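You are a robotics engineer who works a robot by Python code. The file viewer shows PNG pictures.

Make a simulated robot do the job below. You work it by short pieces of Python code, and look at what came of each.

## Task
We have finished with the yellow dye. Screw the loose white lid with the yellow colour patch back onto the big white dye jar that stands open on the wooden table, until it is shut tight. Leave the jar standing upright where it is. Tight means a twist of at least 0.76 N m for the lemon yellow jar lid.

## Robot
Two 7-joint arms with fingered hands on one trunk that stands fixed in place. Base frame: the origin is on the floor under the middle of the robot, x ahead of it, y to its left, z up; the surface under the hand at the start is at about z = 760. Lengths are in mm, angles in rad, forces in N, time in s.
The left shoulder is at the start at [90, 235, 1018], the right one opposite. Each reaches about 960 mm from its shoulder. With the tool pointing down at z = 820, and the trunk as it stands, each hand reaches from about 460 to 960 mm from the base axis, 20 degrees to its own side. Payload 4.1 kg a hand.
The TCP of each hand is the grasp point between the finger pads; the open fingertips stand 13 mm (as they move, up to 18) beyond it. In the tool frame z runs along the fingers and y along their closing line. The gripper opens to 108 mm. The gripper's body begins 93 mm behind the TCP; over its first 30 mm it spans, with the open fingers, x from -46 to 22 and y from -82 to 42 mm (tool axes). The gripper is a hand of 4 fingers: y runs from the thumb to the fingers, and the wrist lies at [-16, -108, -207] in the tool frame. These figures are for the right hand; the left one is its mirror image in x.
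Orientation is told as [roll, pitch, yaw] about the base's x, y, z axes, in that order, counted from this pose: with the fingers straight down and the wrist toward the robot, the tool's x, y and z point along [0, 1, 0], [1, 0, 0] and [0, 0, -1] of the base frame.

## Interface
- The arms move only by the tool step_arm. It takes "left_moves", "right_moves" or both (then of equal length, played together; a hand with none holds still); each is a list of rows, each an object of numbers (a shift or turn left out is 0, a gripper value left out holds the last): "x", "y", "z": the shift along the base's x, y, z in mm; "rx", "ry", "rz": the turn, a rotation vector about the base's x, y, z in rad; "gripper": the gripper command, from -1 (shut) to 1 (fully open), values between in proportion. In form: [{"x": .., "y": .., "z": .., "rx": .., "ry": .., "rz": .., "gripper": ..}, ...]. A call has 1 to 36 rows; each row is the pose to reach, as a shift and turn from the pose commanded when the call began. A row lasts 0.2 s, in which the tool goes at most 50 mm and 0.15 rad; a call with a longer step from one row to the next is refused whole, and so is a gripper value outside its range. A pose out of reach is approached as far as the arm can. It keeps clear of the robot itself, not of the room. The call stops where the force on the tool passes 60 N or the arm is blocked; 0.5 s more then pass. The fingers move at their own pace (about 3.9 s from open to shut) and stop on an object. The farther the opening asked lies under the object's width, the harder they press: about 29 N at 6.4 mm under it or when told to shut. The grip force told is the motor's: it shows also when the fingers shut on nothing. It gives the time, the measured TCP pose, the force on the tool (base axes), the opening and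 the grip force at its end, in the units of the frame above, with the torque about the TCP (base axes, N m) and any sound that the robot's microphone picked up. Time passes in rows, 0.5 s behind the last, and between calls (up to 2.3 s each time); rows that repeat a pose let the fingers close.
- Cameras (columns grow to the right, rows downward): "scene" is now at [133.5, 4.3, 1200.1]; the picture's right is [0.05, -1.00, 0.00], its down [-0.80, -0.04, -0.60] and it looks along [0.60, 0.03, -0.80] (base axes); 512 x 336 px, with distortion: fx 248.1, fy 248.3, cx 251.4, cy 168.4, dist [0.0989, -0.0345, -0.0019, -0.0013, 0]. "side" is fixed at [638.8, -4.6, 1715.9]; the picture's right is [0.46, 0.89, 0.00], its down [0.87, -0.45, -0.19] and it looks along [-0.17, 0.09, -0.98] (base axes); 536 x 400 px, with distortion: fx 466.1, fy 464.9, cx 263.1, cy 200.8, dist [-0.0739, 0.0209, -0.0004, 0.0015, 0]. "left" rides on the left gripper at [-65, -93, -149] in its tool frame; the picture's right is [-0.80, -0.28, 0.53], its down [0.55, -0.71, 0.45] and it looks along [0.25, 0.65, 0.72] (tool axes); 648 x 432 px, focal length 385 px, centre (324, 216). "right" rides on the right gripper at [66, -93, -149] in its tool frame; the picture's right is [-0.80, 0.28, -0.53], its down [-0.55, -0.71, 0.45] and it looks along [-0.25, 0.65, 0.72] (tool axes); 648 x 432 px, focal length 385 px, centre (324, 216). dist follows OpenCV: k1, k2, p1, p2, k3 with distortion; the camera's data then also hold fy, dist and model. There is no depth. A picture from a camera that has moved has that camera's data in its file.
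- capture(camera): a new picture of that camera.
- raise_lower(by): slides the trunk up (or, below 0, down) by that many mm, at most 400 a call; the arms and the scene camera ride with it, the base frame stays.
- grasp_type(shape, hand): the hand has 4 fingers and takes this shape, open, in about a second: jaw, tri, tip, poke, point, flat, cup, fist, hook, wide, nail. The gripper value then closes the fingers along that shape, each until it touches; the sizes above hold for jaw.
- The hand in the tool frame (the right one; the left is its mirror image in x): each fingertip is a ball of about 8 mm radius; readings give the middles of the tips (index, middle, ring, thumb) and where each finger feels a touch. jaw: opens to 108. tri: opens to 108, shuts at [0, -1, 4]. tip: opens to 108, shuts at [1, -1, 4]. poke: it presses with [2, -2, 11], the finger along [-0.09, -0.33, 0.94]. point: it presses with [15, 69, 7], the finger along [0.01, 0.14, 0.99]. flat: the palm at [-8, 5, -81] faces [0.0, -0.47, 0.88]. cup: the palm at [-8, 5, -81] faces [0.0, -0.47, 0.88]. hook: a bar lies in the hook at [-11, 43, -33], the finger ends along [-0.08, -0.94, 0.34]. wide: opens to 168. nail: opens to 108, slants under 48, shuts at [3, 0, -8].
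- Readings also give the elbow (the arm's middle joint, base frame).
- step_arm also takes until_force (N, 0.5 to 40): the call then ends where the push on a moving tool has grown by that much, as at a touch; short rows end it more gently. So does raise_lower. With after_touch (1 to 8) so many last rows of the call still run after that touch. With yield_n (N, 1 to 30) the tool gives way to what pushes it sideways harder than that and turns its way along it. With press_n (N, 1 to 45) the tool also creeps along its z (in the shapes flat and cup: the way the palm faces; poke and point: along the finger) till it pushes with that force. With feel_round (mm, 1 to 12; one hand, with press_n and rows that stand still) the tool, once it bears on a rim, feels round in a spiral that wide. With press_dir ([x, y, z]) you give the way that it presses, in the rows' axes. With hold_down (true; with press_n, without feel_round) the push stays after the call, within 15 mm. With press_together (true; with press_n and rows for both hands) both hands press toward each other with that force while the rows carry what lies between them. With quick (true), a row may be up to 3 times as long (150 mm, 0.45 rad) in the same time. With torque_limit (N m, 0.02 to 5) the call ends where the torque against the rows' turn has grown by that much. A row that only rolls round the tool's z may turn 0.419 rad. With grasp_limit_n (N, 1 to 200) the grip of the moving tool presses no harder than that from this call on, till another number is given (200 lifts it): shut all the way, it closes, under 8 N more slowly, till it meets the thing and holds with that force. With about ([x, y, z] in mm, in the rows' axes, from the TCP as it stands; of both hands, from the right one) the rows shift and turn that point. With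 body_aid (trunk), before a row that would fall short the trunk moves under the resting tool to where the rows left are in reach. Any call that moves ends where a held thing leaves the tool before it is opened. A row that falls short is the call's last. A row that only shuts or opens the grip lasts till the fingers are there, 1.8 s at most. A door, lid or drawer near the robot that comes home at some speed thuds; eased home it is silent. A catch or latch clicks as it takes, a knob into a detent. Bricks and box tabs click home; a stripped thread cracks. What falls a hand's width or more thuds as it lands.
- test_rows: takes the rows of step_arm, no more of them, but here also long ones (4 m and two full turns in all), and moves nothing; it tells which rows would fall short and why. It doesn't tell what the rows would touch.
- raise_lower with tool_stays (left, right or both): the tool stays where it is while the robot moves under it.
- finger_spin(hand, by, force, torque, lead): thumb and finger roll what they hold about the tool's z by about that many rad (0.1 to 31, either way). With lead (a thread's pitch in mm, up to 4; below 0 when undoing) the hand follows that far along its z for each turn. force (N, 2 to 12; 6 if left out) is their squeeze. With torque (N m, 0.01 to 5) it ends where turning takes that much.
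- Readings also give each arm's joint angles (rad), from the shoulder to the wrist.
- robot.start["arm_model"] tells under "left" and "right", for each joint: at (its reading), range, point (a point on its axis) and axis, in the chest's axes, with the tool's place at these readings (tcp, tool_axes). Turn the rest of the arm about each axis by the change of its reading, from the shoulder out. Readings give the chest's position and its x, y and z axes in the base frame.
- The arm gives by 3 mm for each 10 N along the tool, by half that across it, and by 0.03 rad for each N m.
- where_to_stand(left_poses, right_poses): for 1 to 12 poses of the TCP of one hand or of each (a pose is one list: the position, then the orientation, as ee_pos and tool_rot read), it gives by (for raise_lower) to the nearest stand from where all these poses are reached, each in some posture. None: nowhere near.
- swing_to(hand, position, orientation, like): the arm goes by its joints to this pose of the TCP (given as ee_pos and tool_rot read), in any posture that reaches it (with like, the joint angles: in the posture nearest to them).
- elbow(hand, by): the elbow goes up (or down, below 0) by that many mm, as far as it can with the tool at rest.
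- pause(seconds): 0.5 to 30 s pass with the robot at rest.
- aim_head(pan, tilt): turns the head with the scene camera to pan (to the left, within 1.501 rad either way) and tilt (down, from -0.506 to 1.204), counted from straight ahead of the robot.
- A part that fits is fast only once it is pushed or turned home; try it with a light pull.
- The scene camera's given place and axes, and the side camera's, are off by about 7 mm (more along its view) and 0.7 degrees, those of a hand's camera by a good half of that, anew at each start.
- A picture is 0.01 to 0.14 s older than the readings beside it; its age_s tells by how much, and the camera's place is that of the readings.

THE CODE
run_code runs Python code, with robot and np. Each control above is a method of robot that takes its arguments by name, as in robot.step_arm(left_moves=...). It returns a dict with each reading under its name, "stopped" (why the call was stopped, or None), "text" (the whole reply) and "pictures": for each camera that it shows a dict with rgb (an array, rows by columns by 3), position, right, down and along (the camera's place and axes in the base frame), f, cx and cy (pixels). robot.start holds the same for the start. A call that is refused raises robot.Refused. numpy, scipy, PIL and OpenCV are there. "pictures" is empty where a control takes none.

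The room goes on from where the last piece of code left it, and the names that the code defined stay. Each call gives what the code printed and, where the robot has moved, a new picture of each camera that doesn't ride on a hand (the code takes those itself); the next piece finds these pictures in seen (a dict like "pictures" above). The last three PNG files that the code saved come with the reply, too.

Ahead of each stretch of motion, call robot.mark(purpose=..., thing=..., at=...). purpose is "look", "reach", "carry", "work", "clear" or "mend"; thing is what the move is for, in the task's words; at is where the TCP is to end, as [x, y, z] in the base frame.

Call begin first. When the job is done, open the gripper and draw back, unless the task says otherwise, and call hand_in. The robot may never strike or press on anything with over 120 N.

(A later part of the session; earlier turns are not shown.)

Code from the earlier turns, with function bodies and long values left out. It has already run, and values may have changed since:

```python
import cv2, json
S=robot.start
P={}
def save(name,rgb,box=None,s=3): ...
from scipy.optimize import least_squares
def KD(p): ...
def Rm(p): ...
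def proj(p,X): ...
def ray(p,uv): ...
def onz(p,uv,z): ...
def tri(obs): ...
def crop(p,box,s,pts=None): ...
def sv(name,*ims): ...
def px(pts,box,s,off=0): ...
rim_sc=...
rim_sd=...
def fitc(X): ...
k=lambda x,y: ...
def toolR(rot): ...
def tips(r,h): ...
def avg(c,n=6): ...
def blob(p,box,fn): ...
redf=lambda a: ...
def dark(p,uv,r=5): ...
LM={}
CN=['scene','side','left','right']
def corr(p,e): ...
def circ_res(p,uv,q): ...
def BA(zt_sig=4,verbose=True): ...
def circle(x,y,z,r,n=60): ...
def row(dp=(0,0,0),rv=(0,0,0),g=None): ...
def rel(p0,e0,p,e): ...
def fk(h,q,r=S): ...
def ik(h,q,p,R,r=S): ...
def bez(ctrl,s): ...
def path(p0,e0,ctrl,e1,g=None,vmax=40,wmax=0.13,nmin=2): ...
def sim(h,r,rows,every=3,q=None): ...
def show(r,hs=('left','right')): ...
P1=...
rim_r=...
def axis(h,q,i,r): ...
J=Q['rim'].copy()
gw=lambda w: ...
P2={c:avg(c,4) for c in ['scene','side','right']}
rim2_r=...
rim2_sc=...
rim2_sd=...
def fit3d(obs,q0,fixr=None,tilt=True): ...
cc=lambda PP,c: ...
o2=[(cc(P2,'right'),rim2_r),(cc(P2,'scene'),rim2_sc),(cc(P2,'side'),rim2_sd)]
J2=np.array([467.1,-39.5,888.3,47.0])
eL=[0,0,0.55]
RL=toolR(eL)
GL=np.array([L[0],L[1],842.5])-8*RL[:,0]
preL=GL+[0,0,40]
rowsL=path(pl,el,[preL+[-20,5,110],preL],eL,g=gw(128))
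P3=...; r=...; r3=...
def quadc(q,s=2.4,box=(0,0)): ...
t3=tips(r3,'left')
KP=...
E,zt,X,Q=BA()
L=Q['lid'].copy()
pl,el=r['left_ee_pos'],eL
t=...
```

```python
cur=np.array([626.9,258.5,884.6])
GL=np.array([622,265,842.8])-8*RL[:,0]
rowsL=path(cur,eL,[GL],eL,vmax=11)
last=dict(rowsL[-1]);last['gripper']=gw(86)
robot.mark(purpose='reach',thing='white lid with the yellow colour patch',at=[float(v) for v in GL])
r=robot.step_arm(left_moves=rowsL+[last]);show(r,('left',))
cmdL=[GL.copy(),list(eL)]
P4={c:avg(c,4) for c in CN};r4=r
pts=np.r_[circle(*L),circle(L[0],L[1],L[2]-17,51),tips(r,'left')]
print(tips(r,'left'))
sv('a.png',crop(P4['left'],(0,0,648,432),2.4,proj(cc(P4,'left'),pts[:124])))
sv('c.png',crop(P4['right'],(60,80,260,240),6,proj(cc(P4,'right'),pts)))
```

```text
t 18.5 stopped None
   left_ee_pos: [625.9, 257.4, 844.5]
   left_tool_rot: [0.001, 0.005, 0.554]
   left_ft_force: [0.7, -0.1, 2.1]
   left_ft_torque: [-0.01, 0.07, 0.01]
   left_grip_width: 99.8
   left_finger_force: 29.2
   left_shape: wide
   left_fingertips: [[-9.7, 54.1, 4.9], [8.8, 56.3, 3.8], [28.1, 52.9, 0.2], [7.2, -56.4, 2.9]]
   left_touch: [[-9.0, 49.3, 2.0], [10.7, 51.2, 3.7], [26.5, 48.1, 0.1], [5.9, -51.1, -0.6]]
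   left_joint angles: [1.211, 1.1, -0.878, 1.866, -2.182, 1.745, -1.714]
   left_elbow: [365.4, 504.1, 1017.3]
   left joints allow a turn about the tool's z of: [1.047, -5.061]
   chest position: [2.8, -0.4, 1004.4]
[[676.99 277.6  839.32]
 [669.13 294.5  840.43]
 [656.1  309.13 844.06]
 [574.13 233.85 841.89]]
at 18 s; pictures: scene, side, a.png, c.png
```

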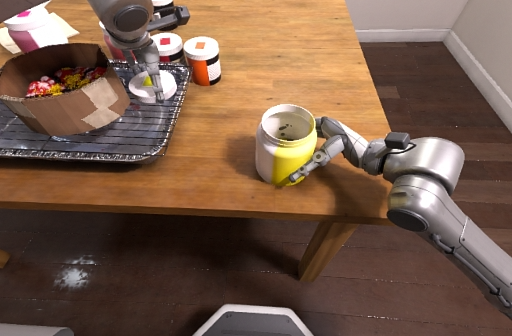

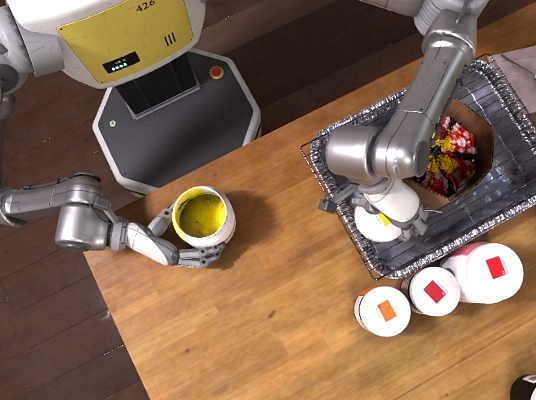

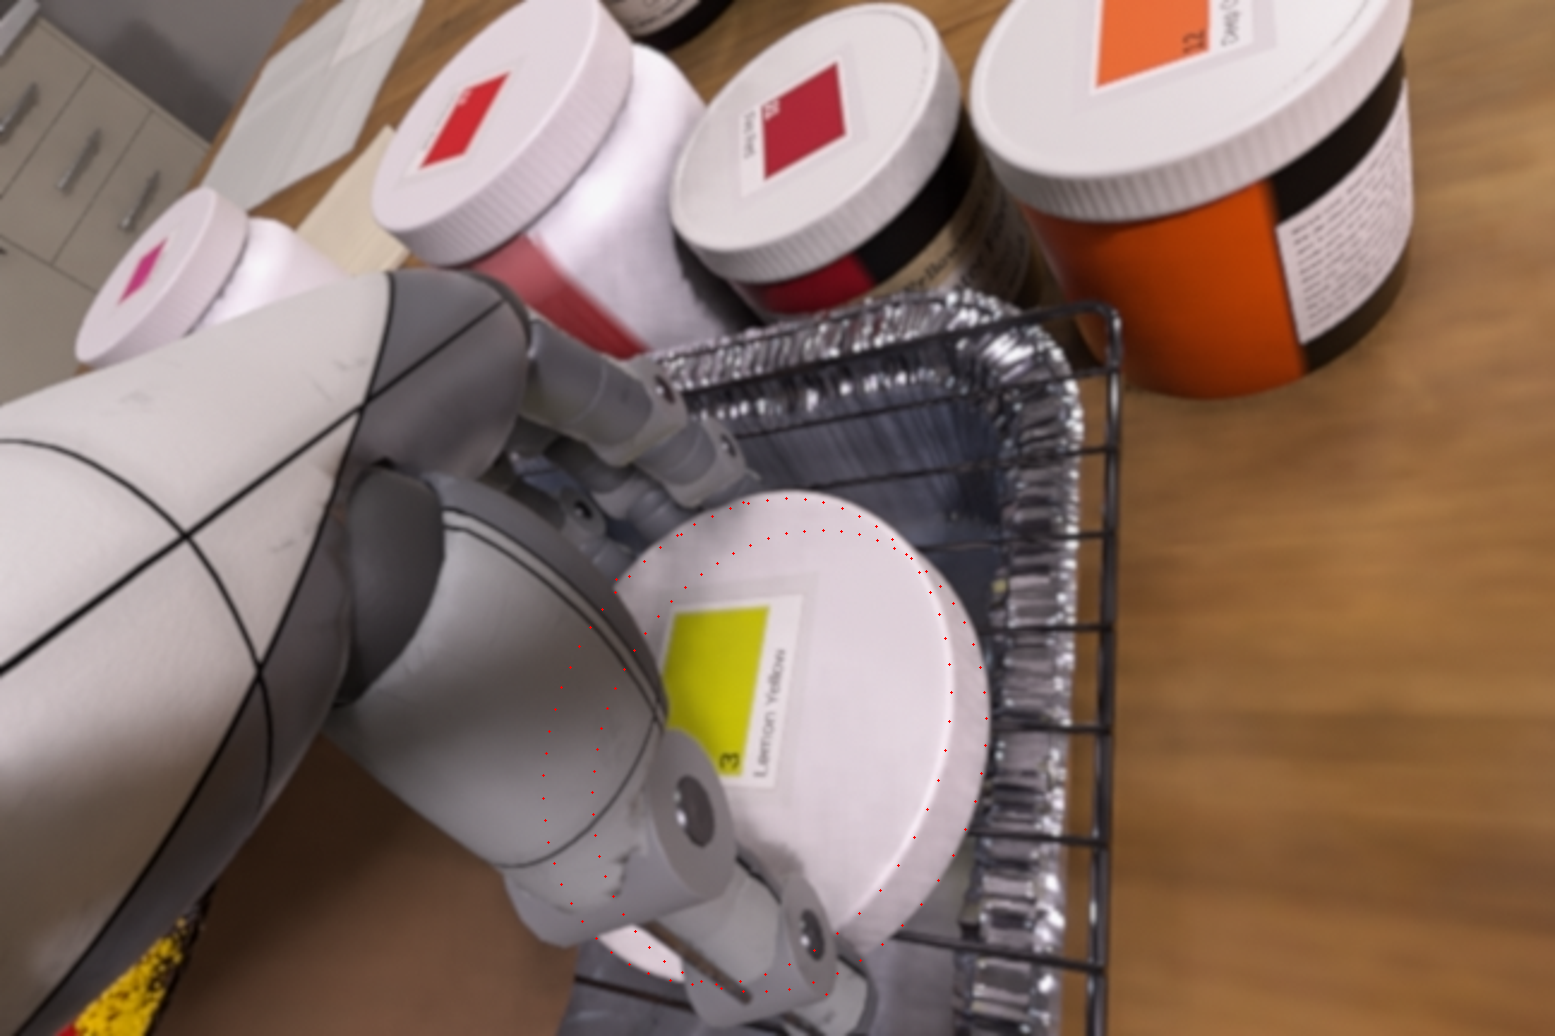

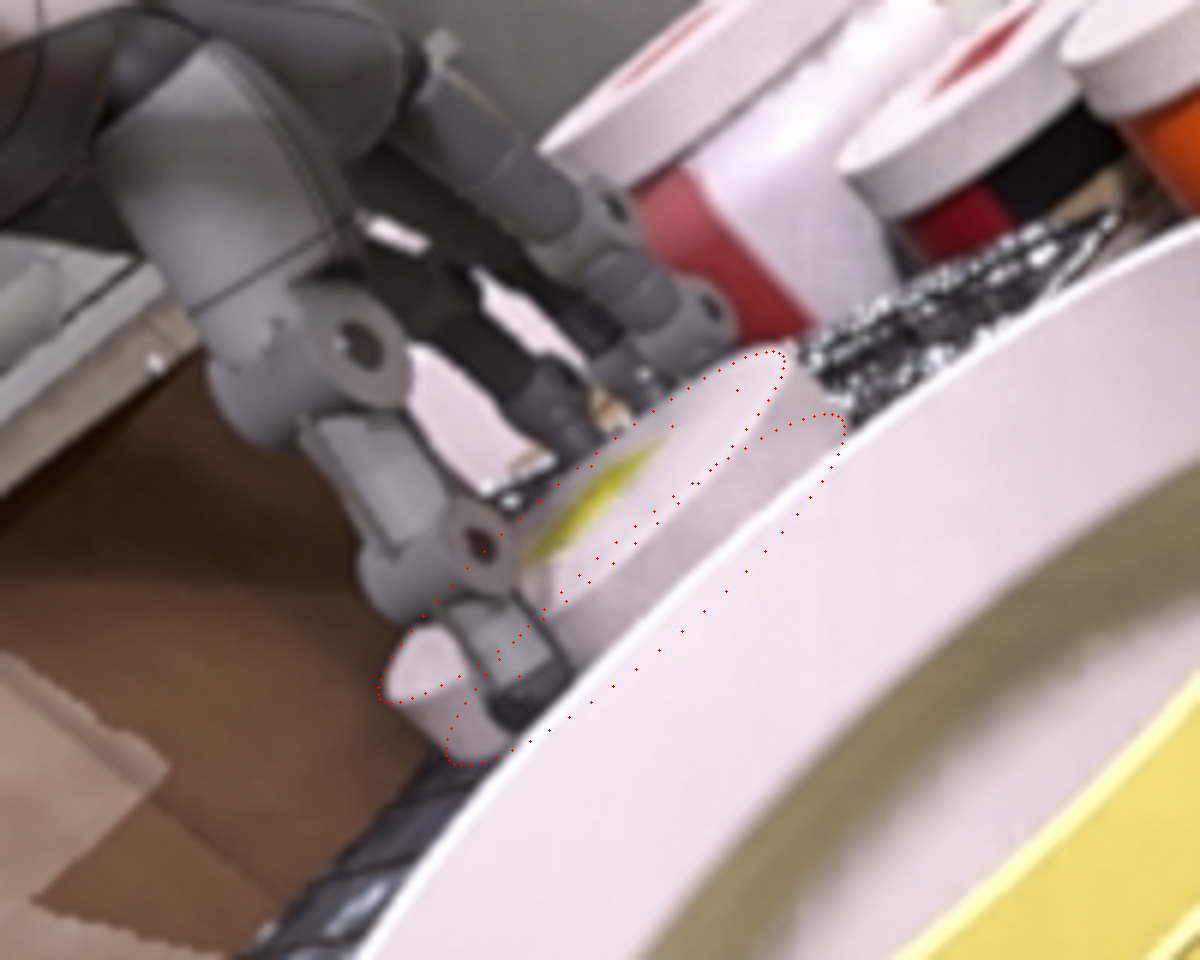

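```python
lidT=np.array([7.5,0.2,-2.5])
eH=[0,0,1.4];RH=toolR(eH)
cur=np.array([626.0,257.8,843.6])
H=np.array([J2[0],J2[1],915])-RH[:,:2]@lidT[:2]
rowsL=path(cur,eL,[cur+[0,-5,95],H+[15,30,45],H],eH,vmax=38)
t=robot.test_rows(left_moves=rowsL);print(len(rowsL),t['text'])
if 'every row' in t['text']:
    robot.mark(purpose='carry',thing='white lid with the yellow colour patch',at=[float(v) for v in H])
    r=robot.step_arm(left_moves=rowsL);show(r)
    cmdL=[H.copy(),list(eH)]
    P5={c:avg(c,5) for c in CN};r5=r
    Lc=np.array(r['left_ee_pos'])+toolR(r['left_tool_rot'])@lidT;print(Lc)
    pts=np.r_[circle(*Lc,50.8),circle(Lc[0],Lc[1],Lc[2]-17,51),tips(r,'left'),circle(*J2)]
    sv('a.png',crop(P5['left'],(150,120,550,432),3.5,proj(cc(P5,'left'),pts)))
    sv('b.png',crop(P5['scene'],(235,70,345,190),7,proj(cc(P5,'scene'),pts)),crop(P5['side'],(145,155,255,275),7,proj(cc(P5,'side'),pts)))
    sv('c.png',crop(P5['right'],(0,0,400,330),3.6,proj(cc(P5,'right'),pts)))
```

```text
16 every row is in reach
left fingertips at the last pose, as now bent (base frame): [[492.0, 11.0, 909.0], [475.0, 16.0, 910.0], [456.0, 16.0, 914.0], [458.0, -96.0, 911.0]]
t 22.9 stopped None
   left_ee_pos: [474.5, -41.9, 914.8]
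   left_tool_rot: [0.002, 0.001, 1.4]
   left_ft_force: [-0.2, 0.6, -0.3]
   left_ft_torque: [0.0, 0.01, -0.02]
   left_grip_width: 103.5
   left_finger_force: 29.2
   left_shape: wide
   left_fingertips: [[-9.7, 54.1, 4.9], [8.8, 56.3, 3.8], [26.4, 52.5, 1.0], [7.2, -56.4, 2.9]]
   left_touch: [[-8.9, 49.5, 1.7], [9.2, 51.5, 3.7], [25.9, 48.2, 0.3], [5.7, -50.7, -1.0]]
   left_joint angles: [2.19, 0.379, -1.778, 1.534, -1.121, 1.777, -0.379]
   left_elbow: [405.2, 161.7, 1244.7]
   right_ee_pos: [470.2, -46.3, 809.0]
   right_tool_rot: [1.184, -0.003, 0.114]
   right_ft_force: [-0.8, 0.3, 1.9]
   right_ft_torque: [-0.02, -0.01, -0.03]
   right_grip_width: 103.3
   right_finger_force: 28.7
   right_shape: wide
   right_fingertips: [[8.6, 58.0, 2.5], [-10.4, 56.1, 4.2], [-28.5, 54.4, 0.4], [-8.0, -65.7, -0.3]]
   right_touch: [[9.4, 52.3, 0.6], [-8.6, 52.3, 5.3], [-26.8, 49.8, 1.8], [-5.7, -57.3, -11.0]]
   right_joint angles: [0.197, 0.71, -0.506, 2.505, 0.731, -0.841, 1.443]
   right_elbow: [168.2, -473.5, 718.4]
   left joints allow a turn about the tool's z of: [2.618, -4.712]
   chest position: [4.4, -1.8, 1003.7]
[467.15 -40.43 917.31]
at 23 s; pictures: scene, side, a.png, b.png, c.png
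```

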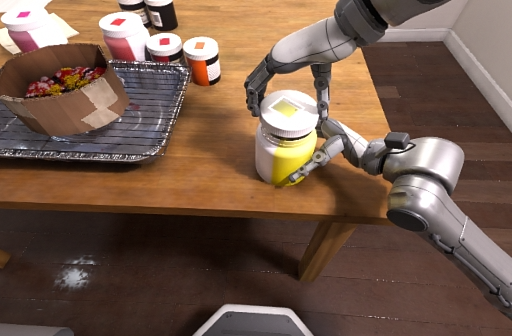

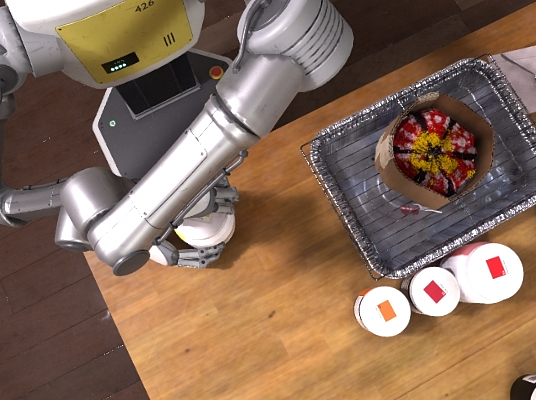

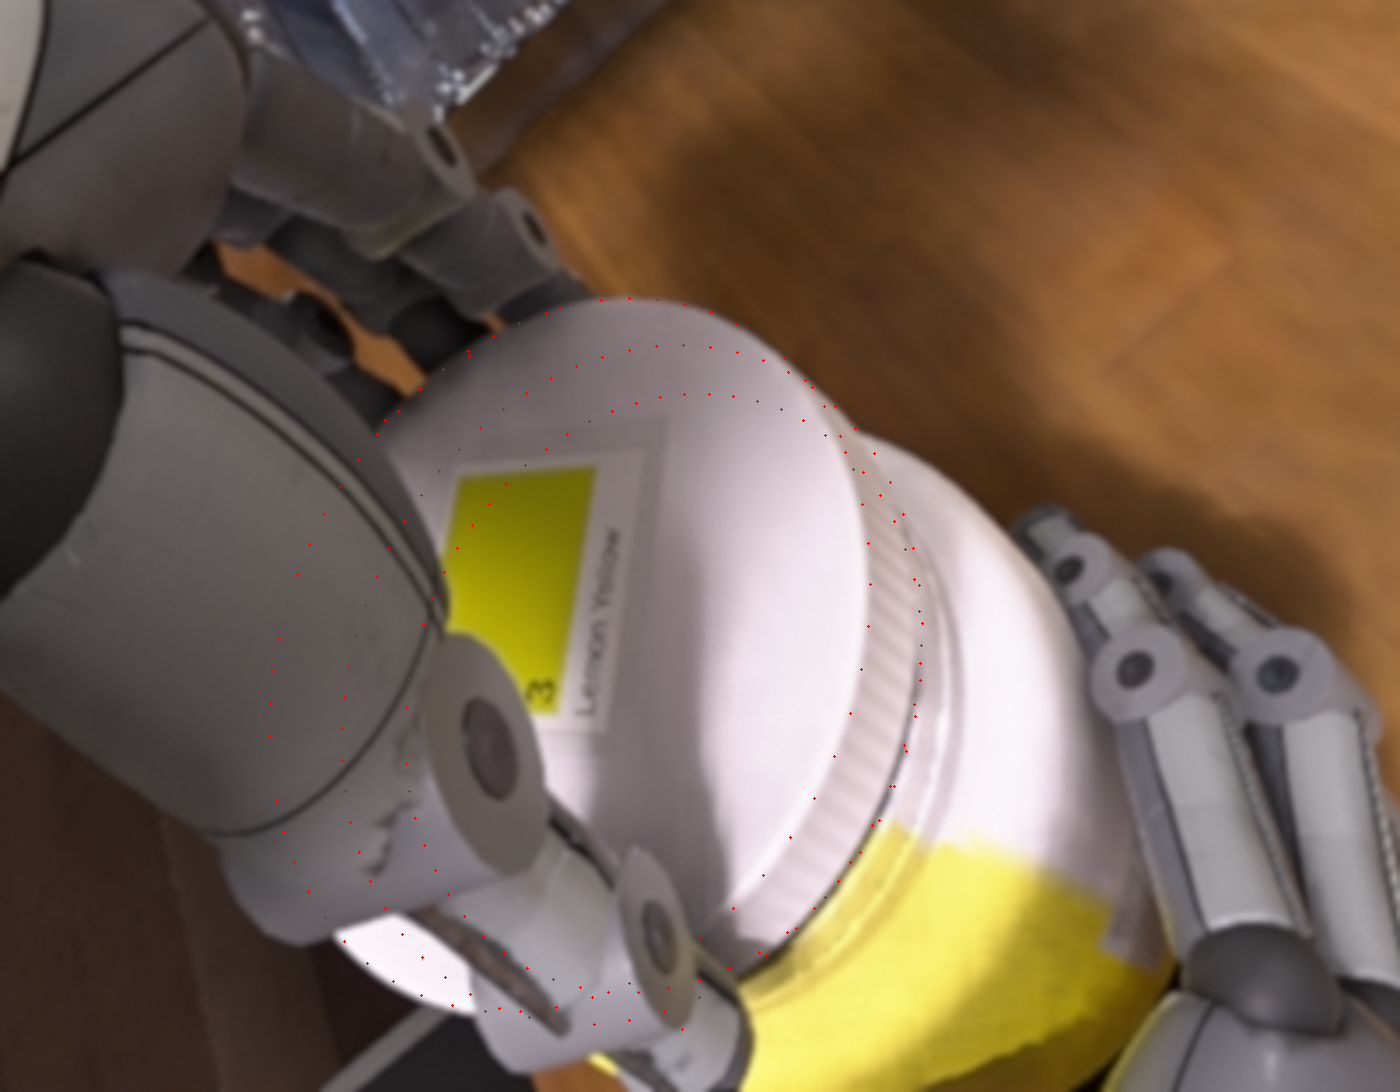

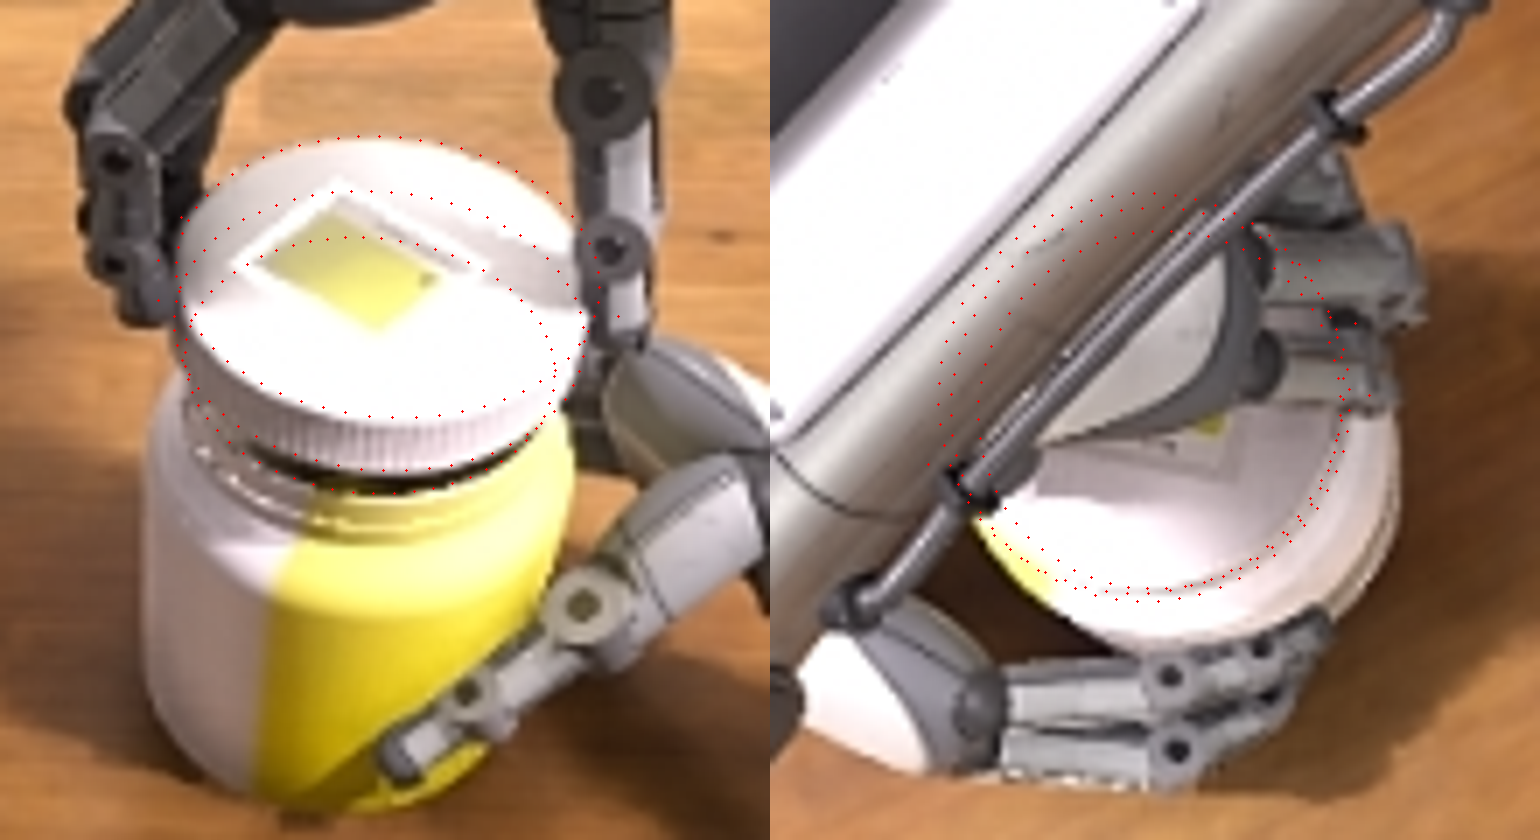

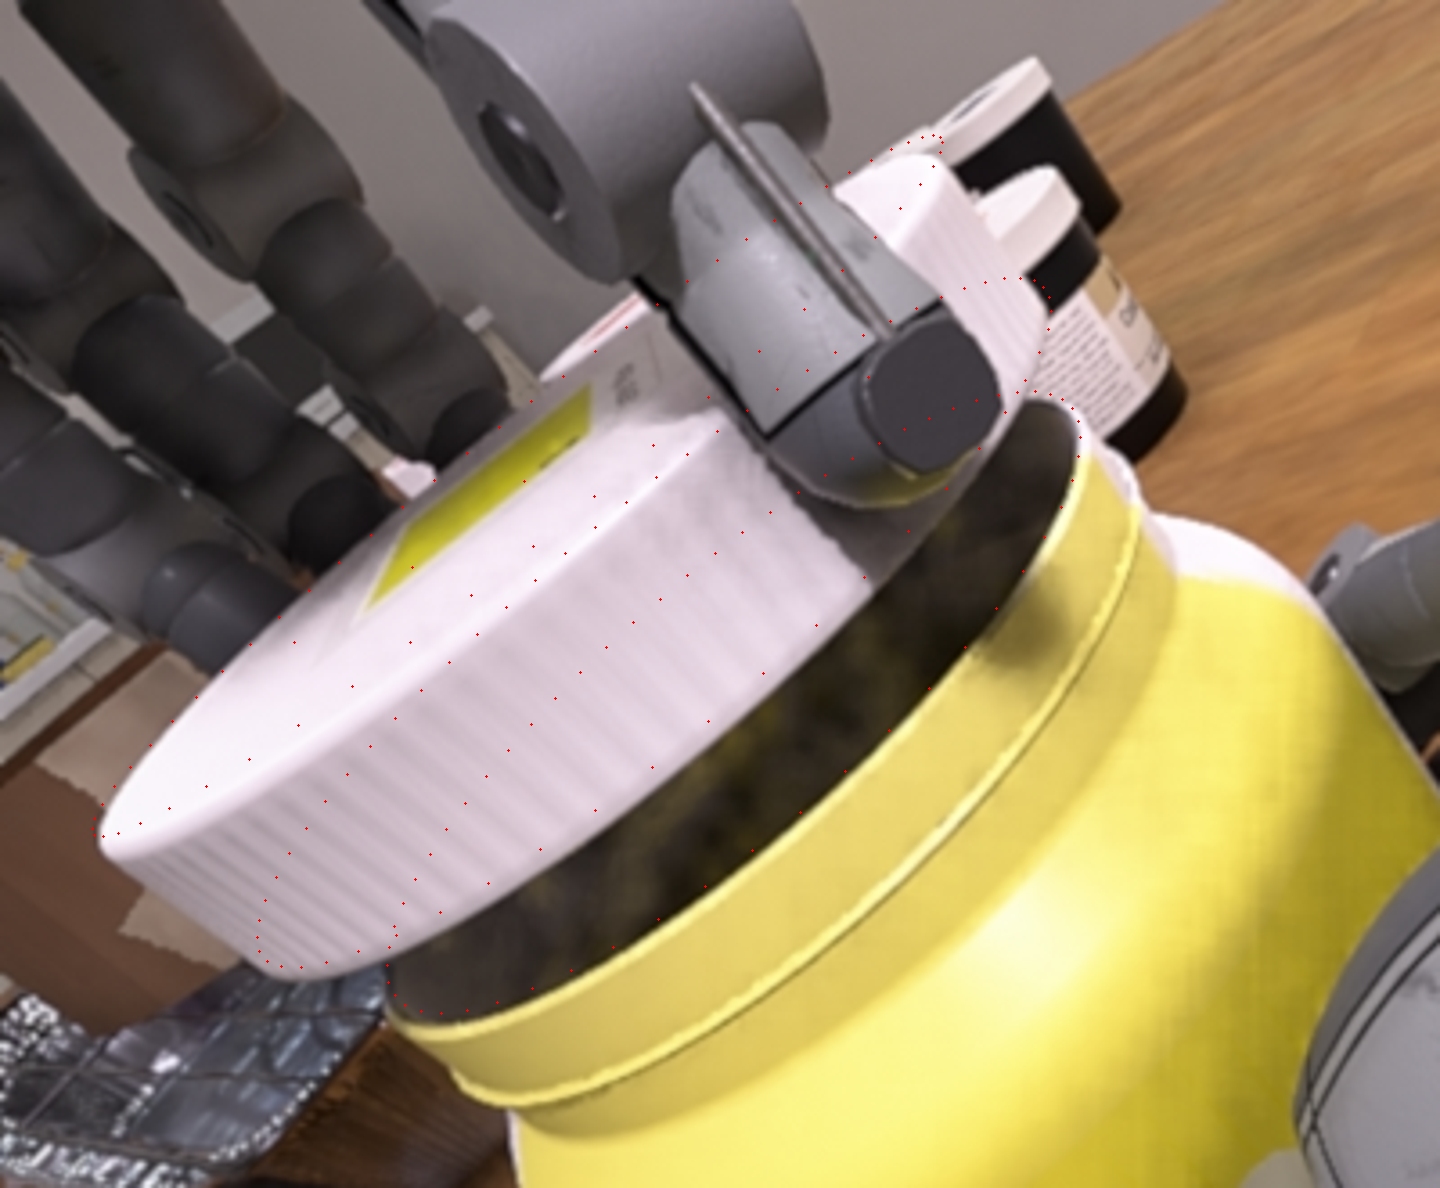

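```python
from scipy.ndimage import map_coordinates, gaussian_filter
def snap(p,uv,w=2.0):
    uv=np.array(uv,float);t=np.gradient(uv,axis=0);n=np.c_[-t[:,1],t[:,0]];n/=np.linalg.norm(n,axis=1,keepdims=True)
    im=gaussian_filter(p['rgb'].astype(float),(0.6,0.6,0));s=np.arange(-w,w+.01,0.1);out=[]
    for a,b in zip(uv,n):
        q=a+s[:,None]*b
        v=np.stack([map_coordinates(im[...,c],[q[:,1],q[:,0]],order=3) for c in range(3)],1)
        g=np.linalg.norm(np.gradient(v,axis=0),axis=1);out.append(q[np.argmax(g)])
    return np.array(out)
pR=cc(P5,'right')
top_far=snap(pR,px([(101,838),(113,805),(150,757),(215,683),(300,597),(380,527),(470,450),(540,393)],(0,0),3.6))
top_far2=snap(pR,px([(850,182),(880,165),(910,155),(930,155)],(0,0),3.6))
bot=snap(pR,px([(280,978),(320,978),(380,962),(450,930),(550,870),(650,800),(750,713),(850,610),(920,543),(980,470),(1020,402),(1040,350)],(0,0),3.6),3)
rim_in=snap(pR,px([(398,1010),(430,1023),(480,1018),(560,985),(660,925),(760,850),(860,765),(960,662),(1030,570),(1070,490),(1079,440),(1068,410)],(0,0),3.6),3)
p3=dict(pR);p3['rgb']=P3['right']['rgb']
rim_far=snap(p3,px([(386,990),(394,930),(430,855),(500,765),(600,660),(720,552),(830,475),(920,425),(1000,398),(1050,398),(1085,418)],(0,0),3.6),2)
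def cres(p,uv,c,rad,n):
    d=ray(p,uv);o=p['position'];a=np.linspace(0,2*np.pi,1440,endpoint=False)
    e1=np.cross(n,[0,1,0]);e1/=np.linalg.norm(e1);e2=np.cross(n,e1)
    C=proj(p,c+rad*(np.cos(a)[:,None]*e1+np.sin(a)[:,None]*e2));T=np.roll(C,-1,0)-np.roll(C,1,0);T/=np.linalg.norm(T,axis=1,keepdims=True)
    i=np.argmin(((uv[:,None]-C[None])**2).sum(2),1);dv=uv-C[i]
    return dv[:,0]*T[i,1]-dv[:,1]*T[i,0]
nn=lambda a,b:np.array([a,b,1.])/np.linalg.norm([a,b,1.])
pS=cc(P5,'scene');pL=cc(P5,'left')
top_s=snap(pS,px([(180,250),(205,200),(270,155),(350,137),(440,143),(520,175),(565,212)],(235,70),7),1.2)
bot_s=snap(pS,px([(250,440),(300,462),(350,473),(400,475),(450,468),(490,452)],(235,70),7),1.0)
top_l=snap(pL,px([(400,412),(470,352),(550,312),(630,297),(700,307),(760,340)],(150,120),3.5))
top_l2=snap(pL,px([(340,942),(380,978),(420,1000),(460,1012)],(150,120),3.5))
bot_l=snap(pL,px([(905,745),(880,815),(850,868),(810,918),(770,955)],(150,120),3.5),1)
def flid(q):
    n=nn(q[4],q[5]);c=q[:3];b=c-q[6]*n
    return np.r_[cres(pR,top_far,c,q[3]-.4,n),cres(pR,top_far2,c,q[3]-.4,n),cres(pR,bot,b,q[3],n),(q[3]-51)*5]
s=least_squares(flid,[467,-40,917,51,0,0,17],loss='soft_l1',x_scale=[1,1,1,1,.02,.02,1]);print('lid R',s.x[:4],np.degrees(s.x[4:6]),s.x[6],s.fun.std())
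def frim(q):
    n=nn(q[4],q[5]);return np.r_[cres(pR,rim_in,q[:3],q[3]-q[6]/2,n),cres(pR,rim_far,q[:3],q[3]+q[6]/2,n),(q[3]-46.7)*5,(q[6]-1.5)]
s=least_squares(frim,[467,-40,888,46.7,0,0,1.5],loss='soft_l1',x_scale=[1,1,1,1,.02,.02,1]);print('rim R',s.x[:4],np.degrees(s.x[4:6]),s.x[6],s.fun.std())
def flid2(q):
    n=nn(q[4],q[5]);c=q[:3];b=c-q[6]*n
    return np.r_[flid(q)[:-1]/2,cres(pS,top_s,c,q[3]-.4,n),cres(pS,bot_s,b,q[3],n),cres(pL,top_l,c,q[3]-.4,n)/2,cres(pL,top_l2,c,q[3]-.4,n)/2,cres(pL,bot_l,b,q[3],n)/2]
s=least_squares(flid2,[467,-40,917,51,0,0,17],loss='soft_l1',x_scale=[1,1,1,1,.02,.02,1]);print('lid all',s.x[:4],np.degrees(s.x[4:6]),s.x[6],s.fun.std())
o2=[(cc(P2,'right'),rim2_r),(cc(P2,'scene'),rim2_sc),(cc(P2,'side'),rim2_sd)]
print('rim (P2)',fit3d(o2,J),fit3d(o2[1:],J,tilt=False),fit3d(o2[:1],J,fixr=46.7))
sv('c.png',crop(P5['right'],(0,0,400,330),3.6,np.r_[top_far,top_far2,bot,rim_in,rim_far]))
sv('b.png',crop(P3['scene'],(245,90,345,190),8,proj(cc(P3,'scene'),circle(*J2))),crop(P3['side'],(155,175,255,275),8,proj(cc(P3,'side'),circle(*J2))))
```

```text
lid R [466.84 -38.77 916.46  51.  ] [-0.68 -0.94] 17.115299252182393 0.48711246494648464
rim R [464.69 -41.94 888.51  46.7 ] [-0.13  0.42] 0.9295481790645262 0.4329869897349331
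lid all [466.33 -40.32 916.13  51.59] [-0.88 -1.48] 15.574979301371611 0.33684114220587286
rim (P2) (array([466.68, -39.57, 888.13,  47.2 ,  -0.14,   0.06]), np.float64(0.46)) (array([466.37, -39.11, 889.54,  46.76,  -0.  ,  -0.  ]), np.float64(0.24)) (array([465.69, -41.31, 888.69,  46.7 ,  -0.09,   0.14]), np.float64(0.44))
at 23 s; pictures: c.png, b.png
```

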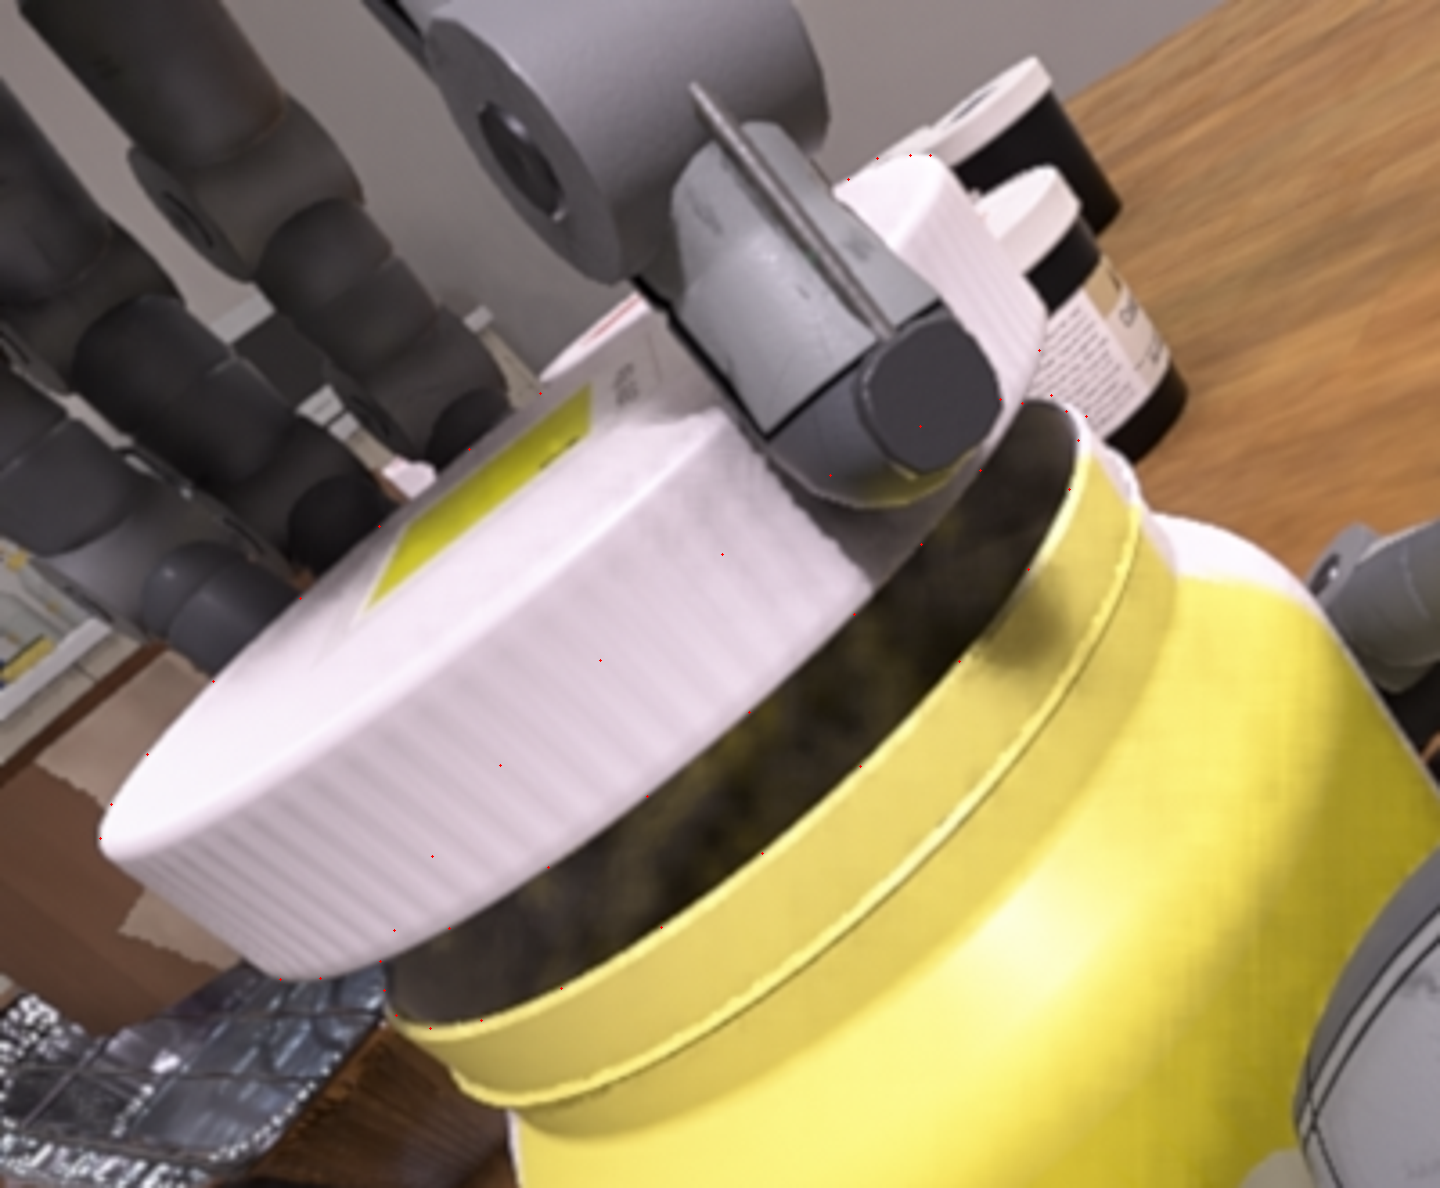

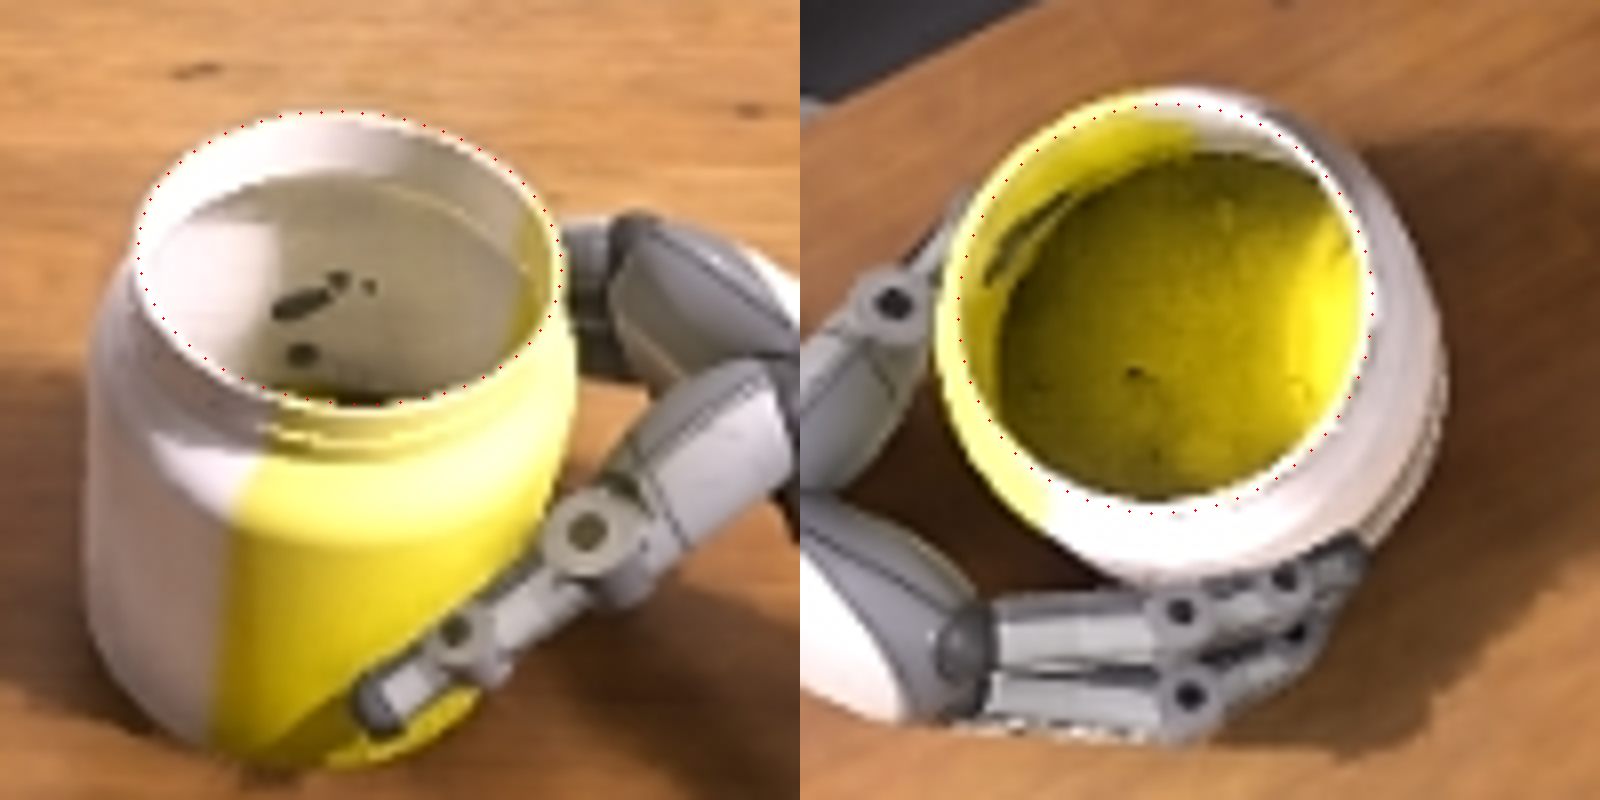

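```python
def flow(a,b,box):
    A=cv2.cvtColor(a['rgb'],cv2.COLOR_RGB2GRAY)[box[1]:box[3],box[0]:box[2]].astype(np.float32);B=cv2.cvtColor(b['rgb'],cv2.COLOR_RGB2GRAY)[box[1]:box[3],box[0]:box[2]].astype(np.float32)
    W=np.eye(2,3,dtype=np.float32);cv2.findTransformECC(A,B,W,cv2.MOTION_TRANSLATION,(3,100,1e-6),None,3);return W[:,2]
print('shift P3->P5',flow(P3['scene'],P5['scene'],(180,30,230,95)),flow(P3['scene'],P5['scene'],(270,160,340,230)),'pred',proj(pS,J2[:3])-proj(cc(P3,'scene'),J2[:3]))
p3s=cc(P3,'scene');p3d=cc(P3,'side')
# rim in P3: far outer edge and near inner edge (scene), inner edge (side)
def arc(p,c,rad,a0,a1,n=14):
    a=np.radians(np.linspace(a0,a1,n));return proj(p,np.c_[c[0]+rad*np.cos(a),c[1]+rad*np.sin(a),np.full(n,c[2])])
far=snap(p3s,arc(p3s,J2,48,-85,85,24),1.3)
inn=snap(p3d,arc(p3d,J2,46,-60,130,24),1.3)
up=np.array([0,0,1.])
s=least_squares(lambda q:cres(p3s,far,np.r_[q[:2],888.5],q[2],up),[467,-39,48]);print('rim scene outer',s.x,s.fun.std())
s=least_squares(lambda q:cres(p3d,inn,np.r_[q[:2],888.5],q[2],up),[467,-39,46]);print('rim side inner',s.x,s.fun.std())
Lc2=np.array([467,-40,916.3])
farl=snap(pS,arc(pS,Lc2,51,-88,88,24),1.3)
for n in [up,nn(-0.012,-0.018)]:
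    s=least_squares(lambda q:cres(pS,farl,np.r_[q[:2],916.3],q[2],n),[467,-39,51],loss='soft_l1',f_scale=0.3);print('lid scene',s.x,s.fun.std())
sv('b.png',crop(P3['scene'],(245,80,335,190),9,far),crop(P5['scene'],(245,80,335,190),9,farl))
# lid radius and patch offset from the close left view
p3l=cc(P3,'left')
ed=snap(p3l,arc(p3l,[621.7,264.8,846.2],51,-20,95,20),3)
ed2=snap(p3l,arc(p3l,[621.7,264.8,829.2],51,-130,-50,20),3)
s=least_squares(lambda q:np.r_[cres(p3l,ed,np.r_[q[:2],846],q[2]-.4,up),cres(p3l,ed2,np.r_[q[:2],829],q[2],up)],[622,265,51],loss='soft_l1');print('lid P3 left',s.x,s.fun.std())
```

```text
shift P3->P5 [-0.49  0.15] [-0.16 -0.03] pred [[-0.87 -0.05]]
rim scene outer [465.98 -39.38  47.6 ] 0.31589473909669363
rim side inner [464.97 -39.58  46.47] 0.5978927559178003
lid scene [468.34 -39.38  49.74] 0.40901900804414604
lid scene [467.07 -39.96  50.23] 0.39610617196167347
lid P3 left [620.62 264.52  51.29] 0.7308007679844304
at 23 s; pictures: b.png
```

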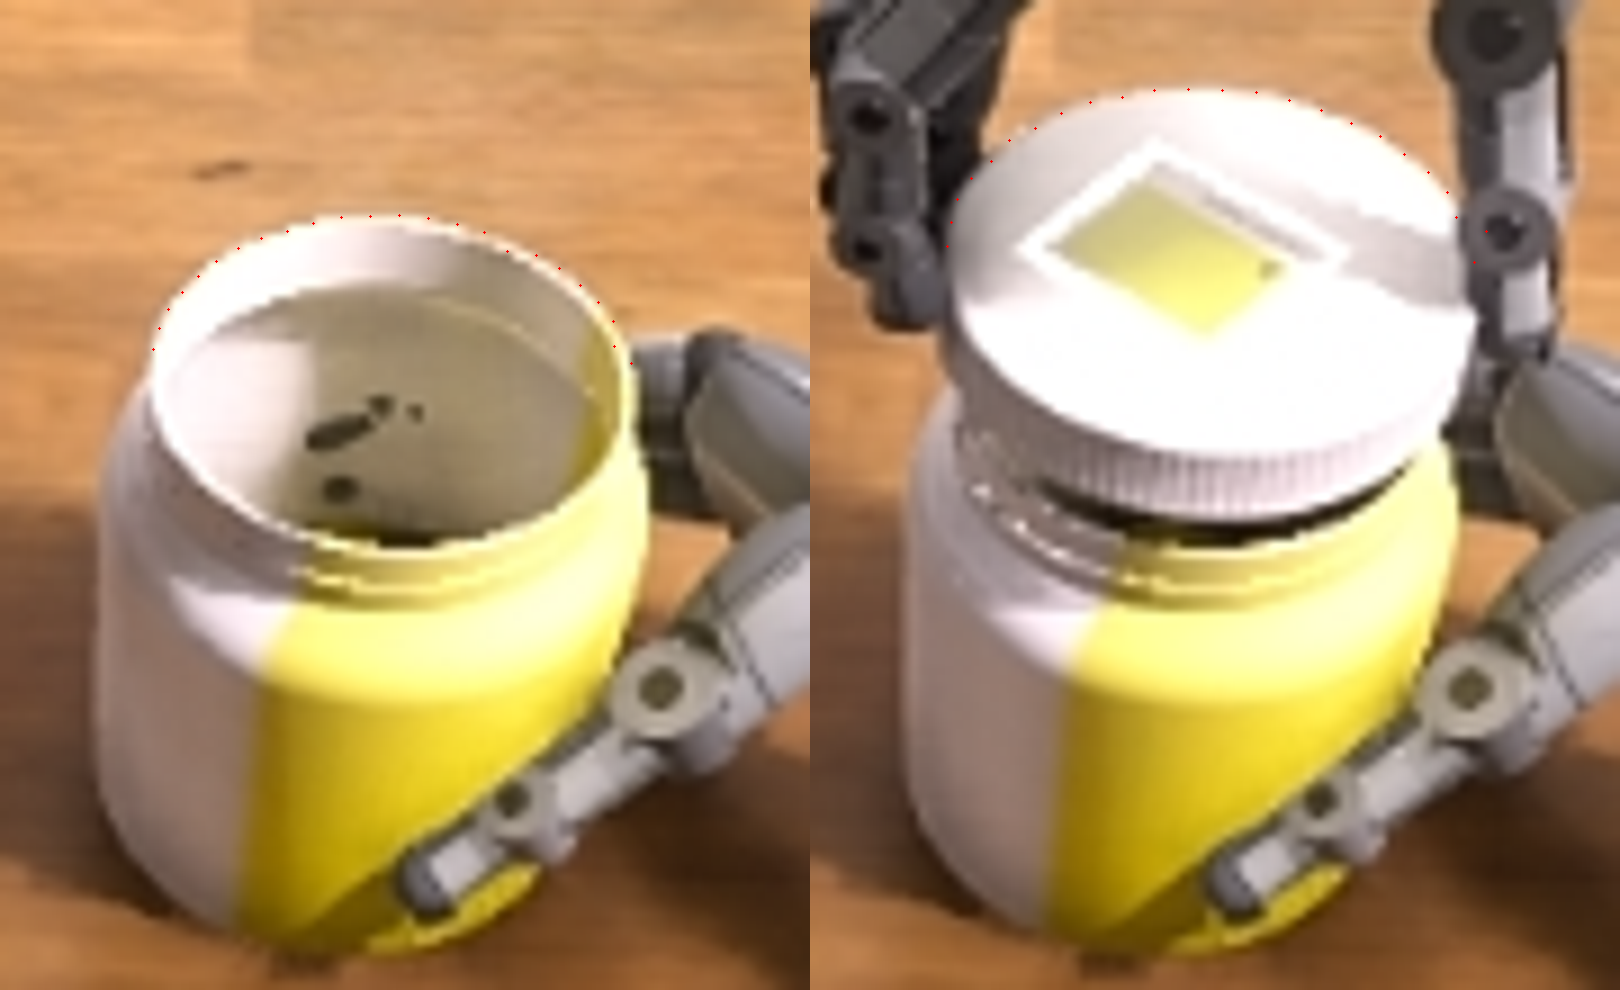

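```python
ab=toolR(eH)@np.array([7.5,0.3,6.0])
dz=[4,8,10.5,12.5,14.5,16.5,18,19.5,21,22.5,24,25.5,27]
rowsL=[row((-0.8*min(1,d/8),-1.2*min(1,d/8),-d),np.array([-0.016,0.009,0])*min(1,d/8)) for d in dz]
robot.mark(purpose='carry',thing='white lid with the yellow colour patch',at=[float(H[0]-0.8),float(H[1]-1.2),893.0])
r=robot.step_arm(left_moves=rowsL,about=[float(v) for v in ab],until_force=4);show(r)
P6={c:avg(c,4) for c in CN};r6=r
Lc=np.array(r['left_ee_pos'])+toolR(r['left_tool_rot'])@lidT;print(Lc)
sv('a.png',crop(P6['left'],(150,120,550,432),2.6),crop(P6['scene'],(235,70,345,190),7))
sv('c.png',crop(P6['right'],(0,0,400,330),3.6))
```

```text
t 26.0 stopped stopped in row 13 (left hand): the force on the tool changed by as much as was asked; the commanded pose now lies on the row's line, as far along as the tool got
   left_ee_pos: [473.7, -41.0, 892.2]
   left_tool_rot: [0.007, 0.015, 1.399]
   left_ft_force: [0.1, -0.1, -0.8]
   left_ft_torque: [-0.07, -0.05, -0.03]
   left_grip_width: 102.9
   left_finger_force: 29.2
   left_shape: wide
   left_fingertips: [[-9.7, 54.1, 4.9], [8.8, 56.3, 3.8], [26.4, 52.5, 1.0], [7.2, -56.4, 2.9]]
   left_touch: [[-9.3, 49.2, 3.5], [9.9, 51.1, 3.5], [25.1, 47.7, 0.2], [6.0, -50.7, -1.5]]
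   left_joint angles: [2.157, 0.367, -1.784, 1.546, -1.136, 1.74, -0.354]
   left_elbow: [414.6, 165.0, 1235.9]
   right_ee_pos: [470.5, -46.4, 809.0]
   right_tool_rot: [1.184, -0.004, 0.114]
   right_ft_force: [1.1, -0.4, 1.6]
   right_ft_torque: [-0.04, 0.02, 0.02]
   right_grip_width: 103.3
   right_finger_force: 29.5
   right_shape: wide
   right_fingertips: [[8.6, 58.0, 2.5], [-10.4, 56.1, 4.2], [-28.4, 56.2, 0.1], [-8.0, -65.7, -0.3]]
   right_touch: [[9.1, 54.1, -0.5], [-9.2, 52.7, 4.9], [-27.0, 49.8, 1.8], [-6.8, -57.8, -10.8]]
   right_joint angles: [0.197, 0.712, -0.504, 2.503, 0.733, -0.841, 1.443]
   right_elbow: [168.2, -473.5, 718.4]
   left joints allow a turn about the tool's z of: [2.618, -4.887]
   chest position: [4.5, -1.8, 1003.6]
   stopped in row 13 (left hand): the force on the tool changed by as much as was asked; the commanded pose now lies on the row's line, as far along as the tool got
[466.37 -39.49 894.75]
at 26 s; pictures: scene, side, a.png, c.png
```

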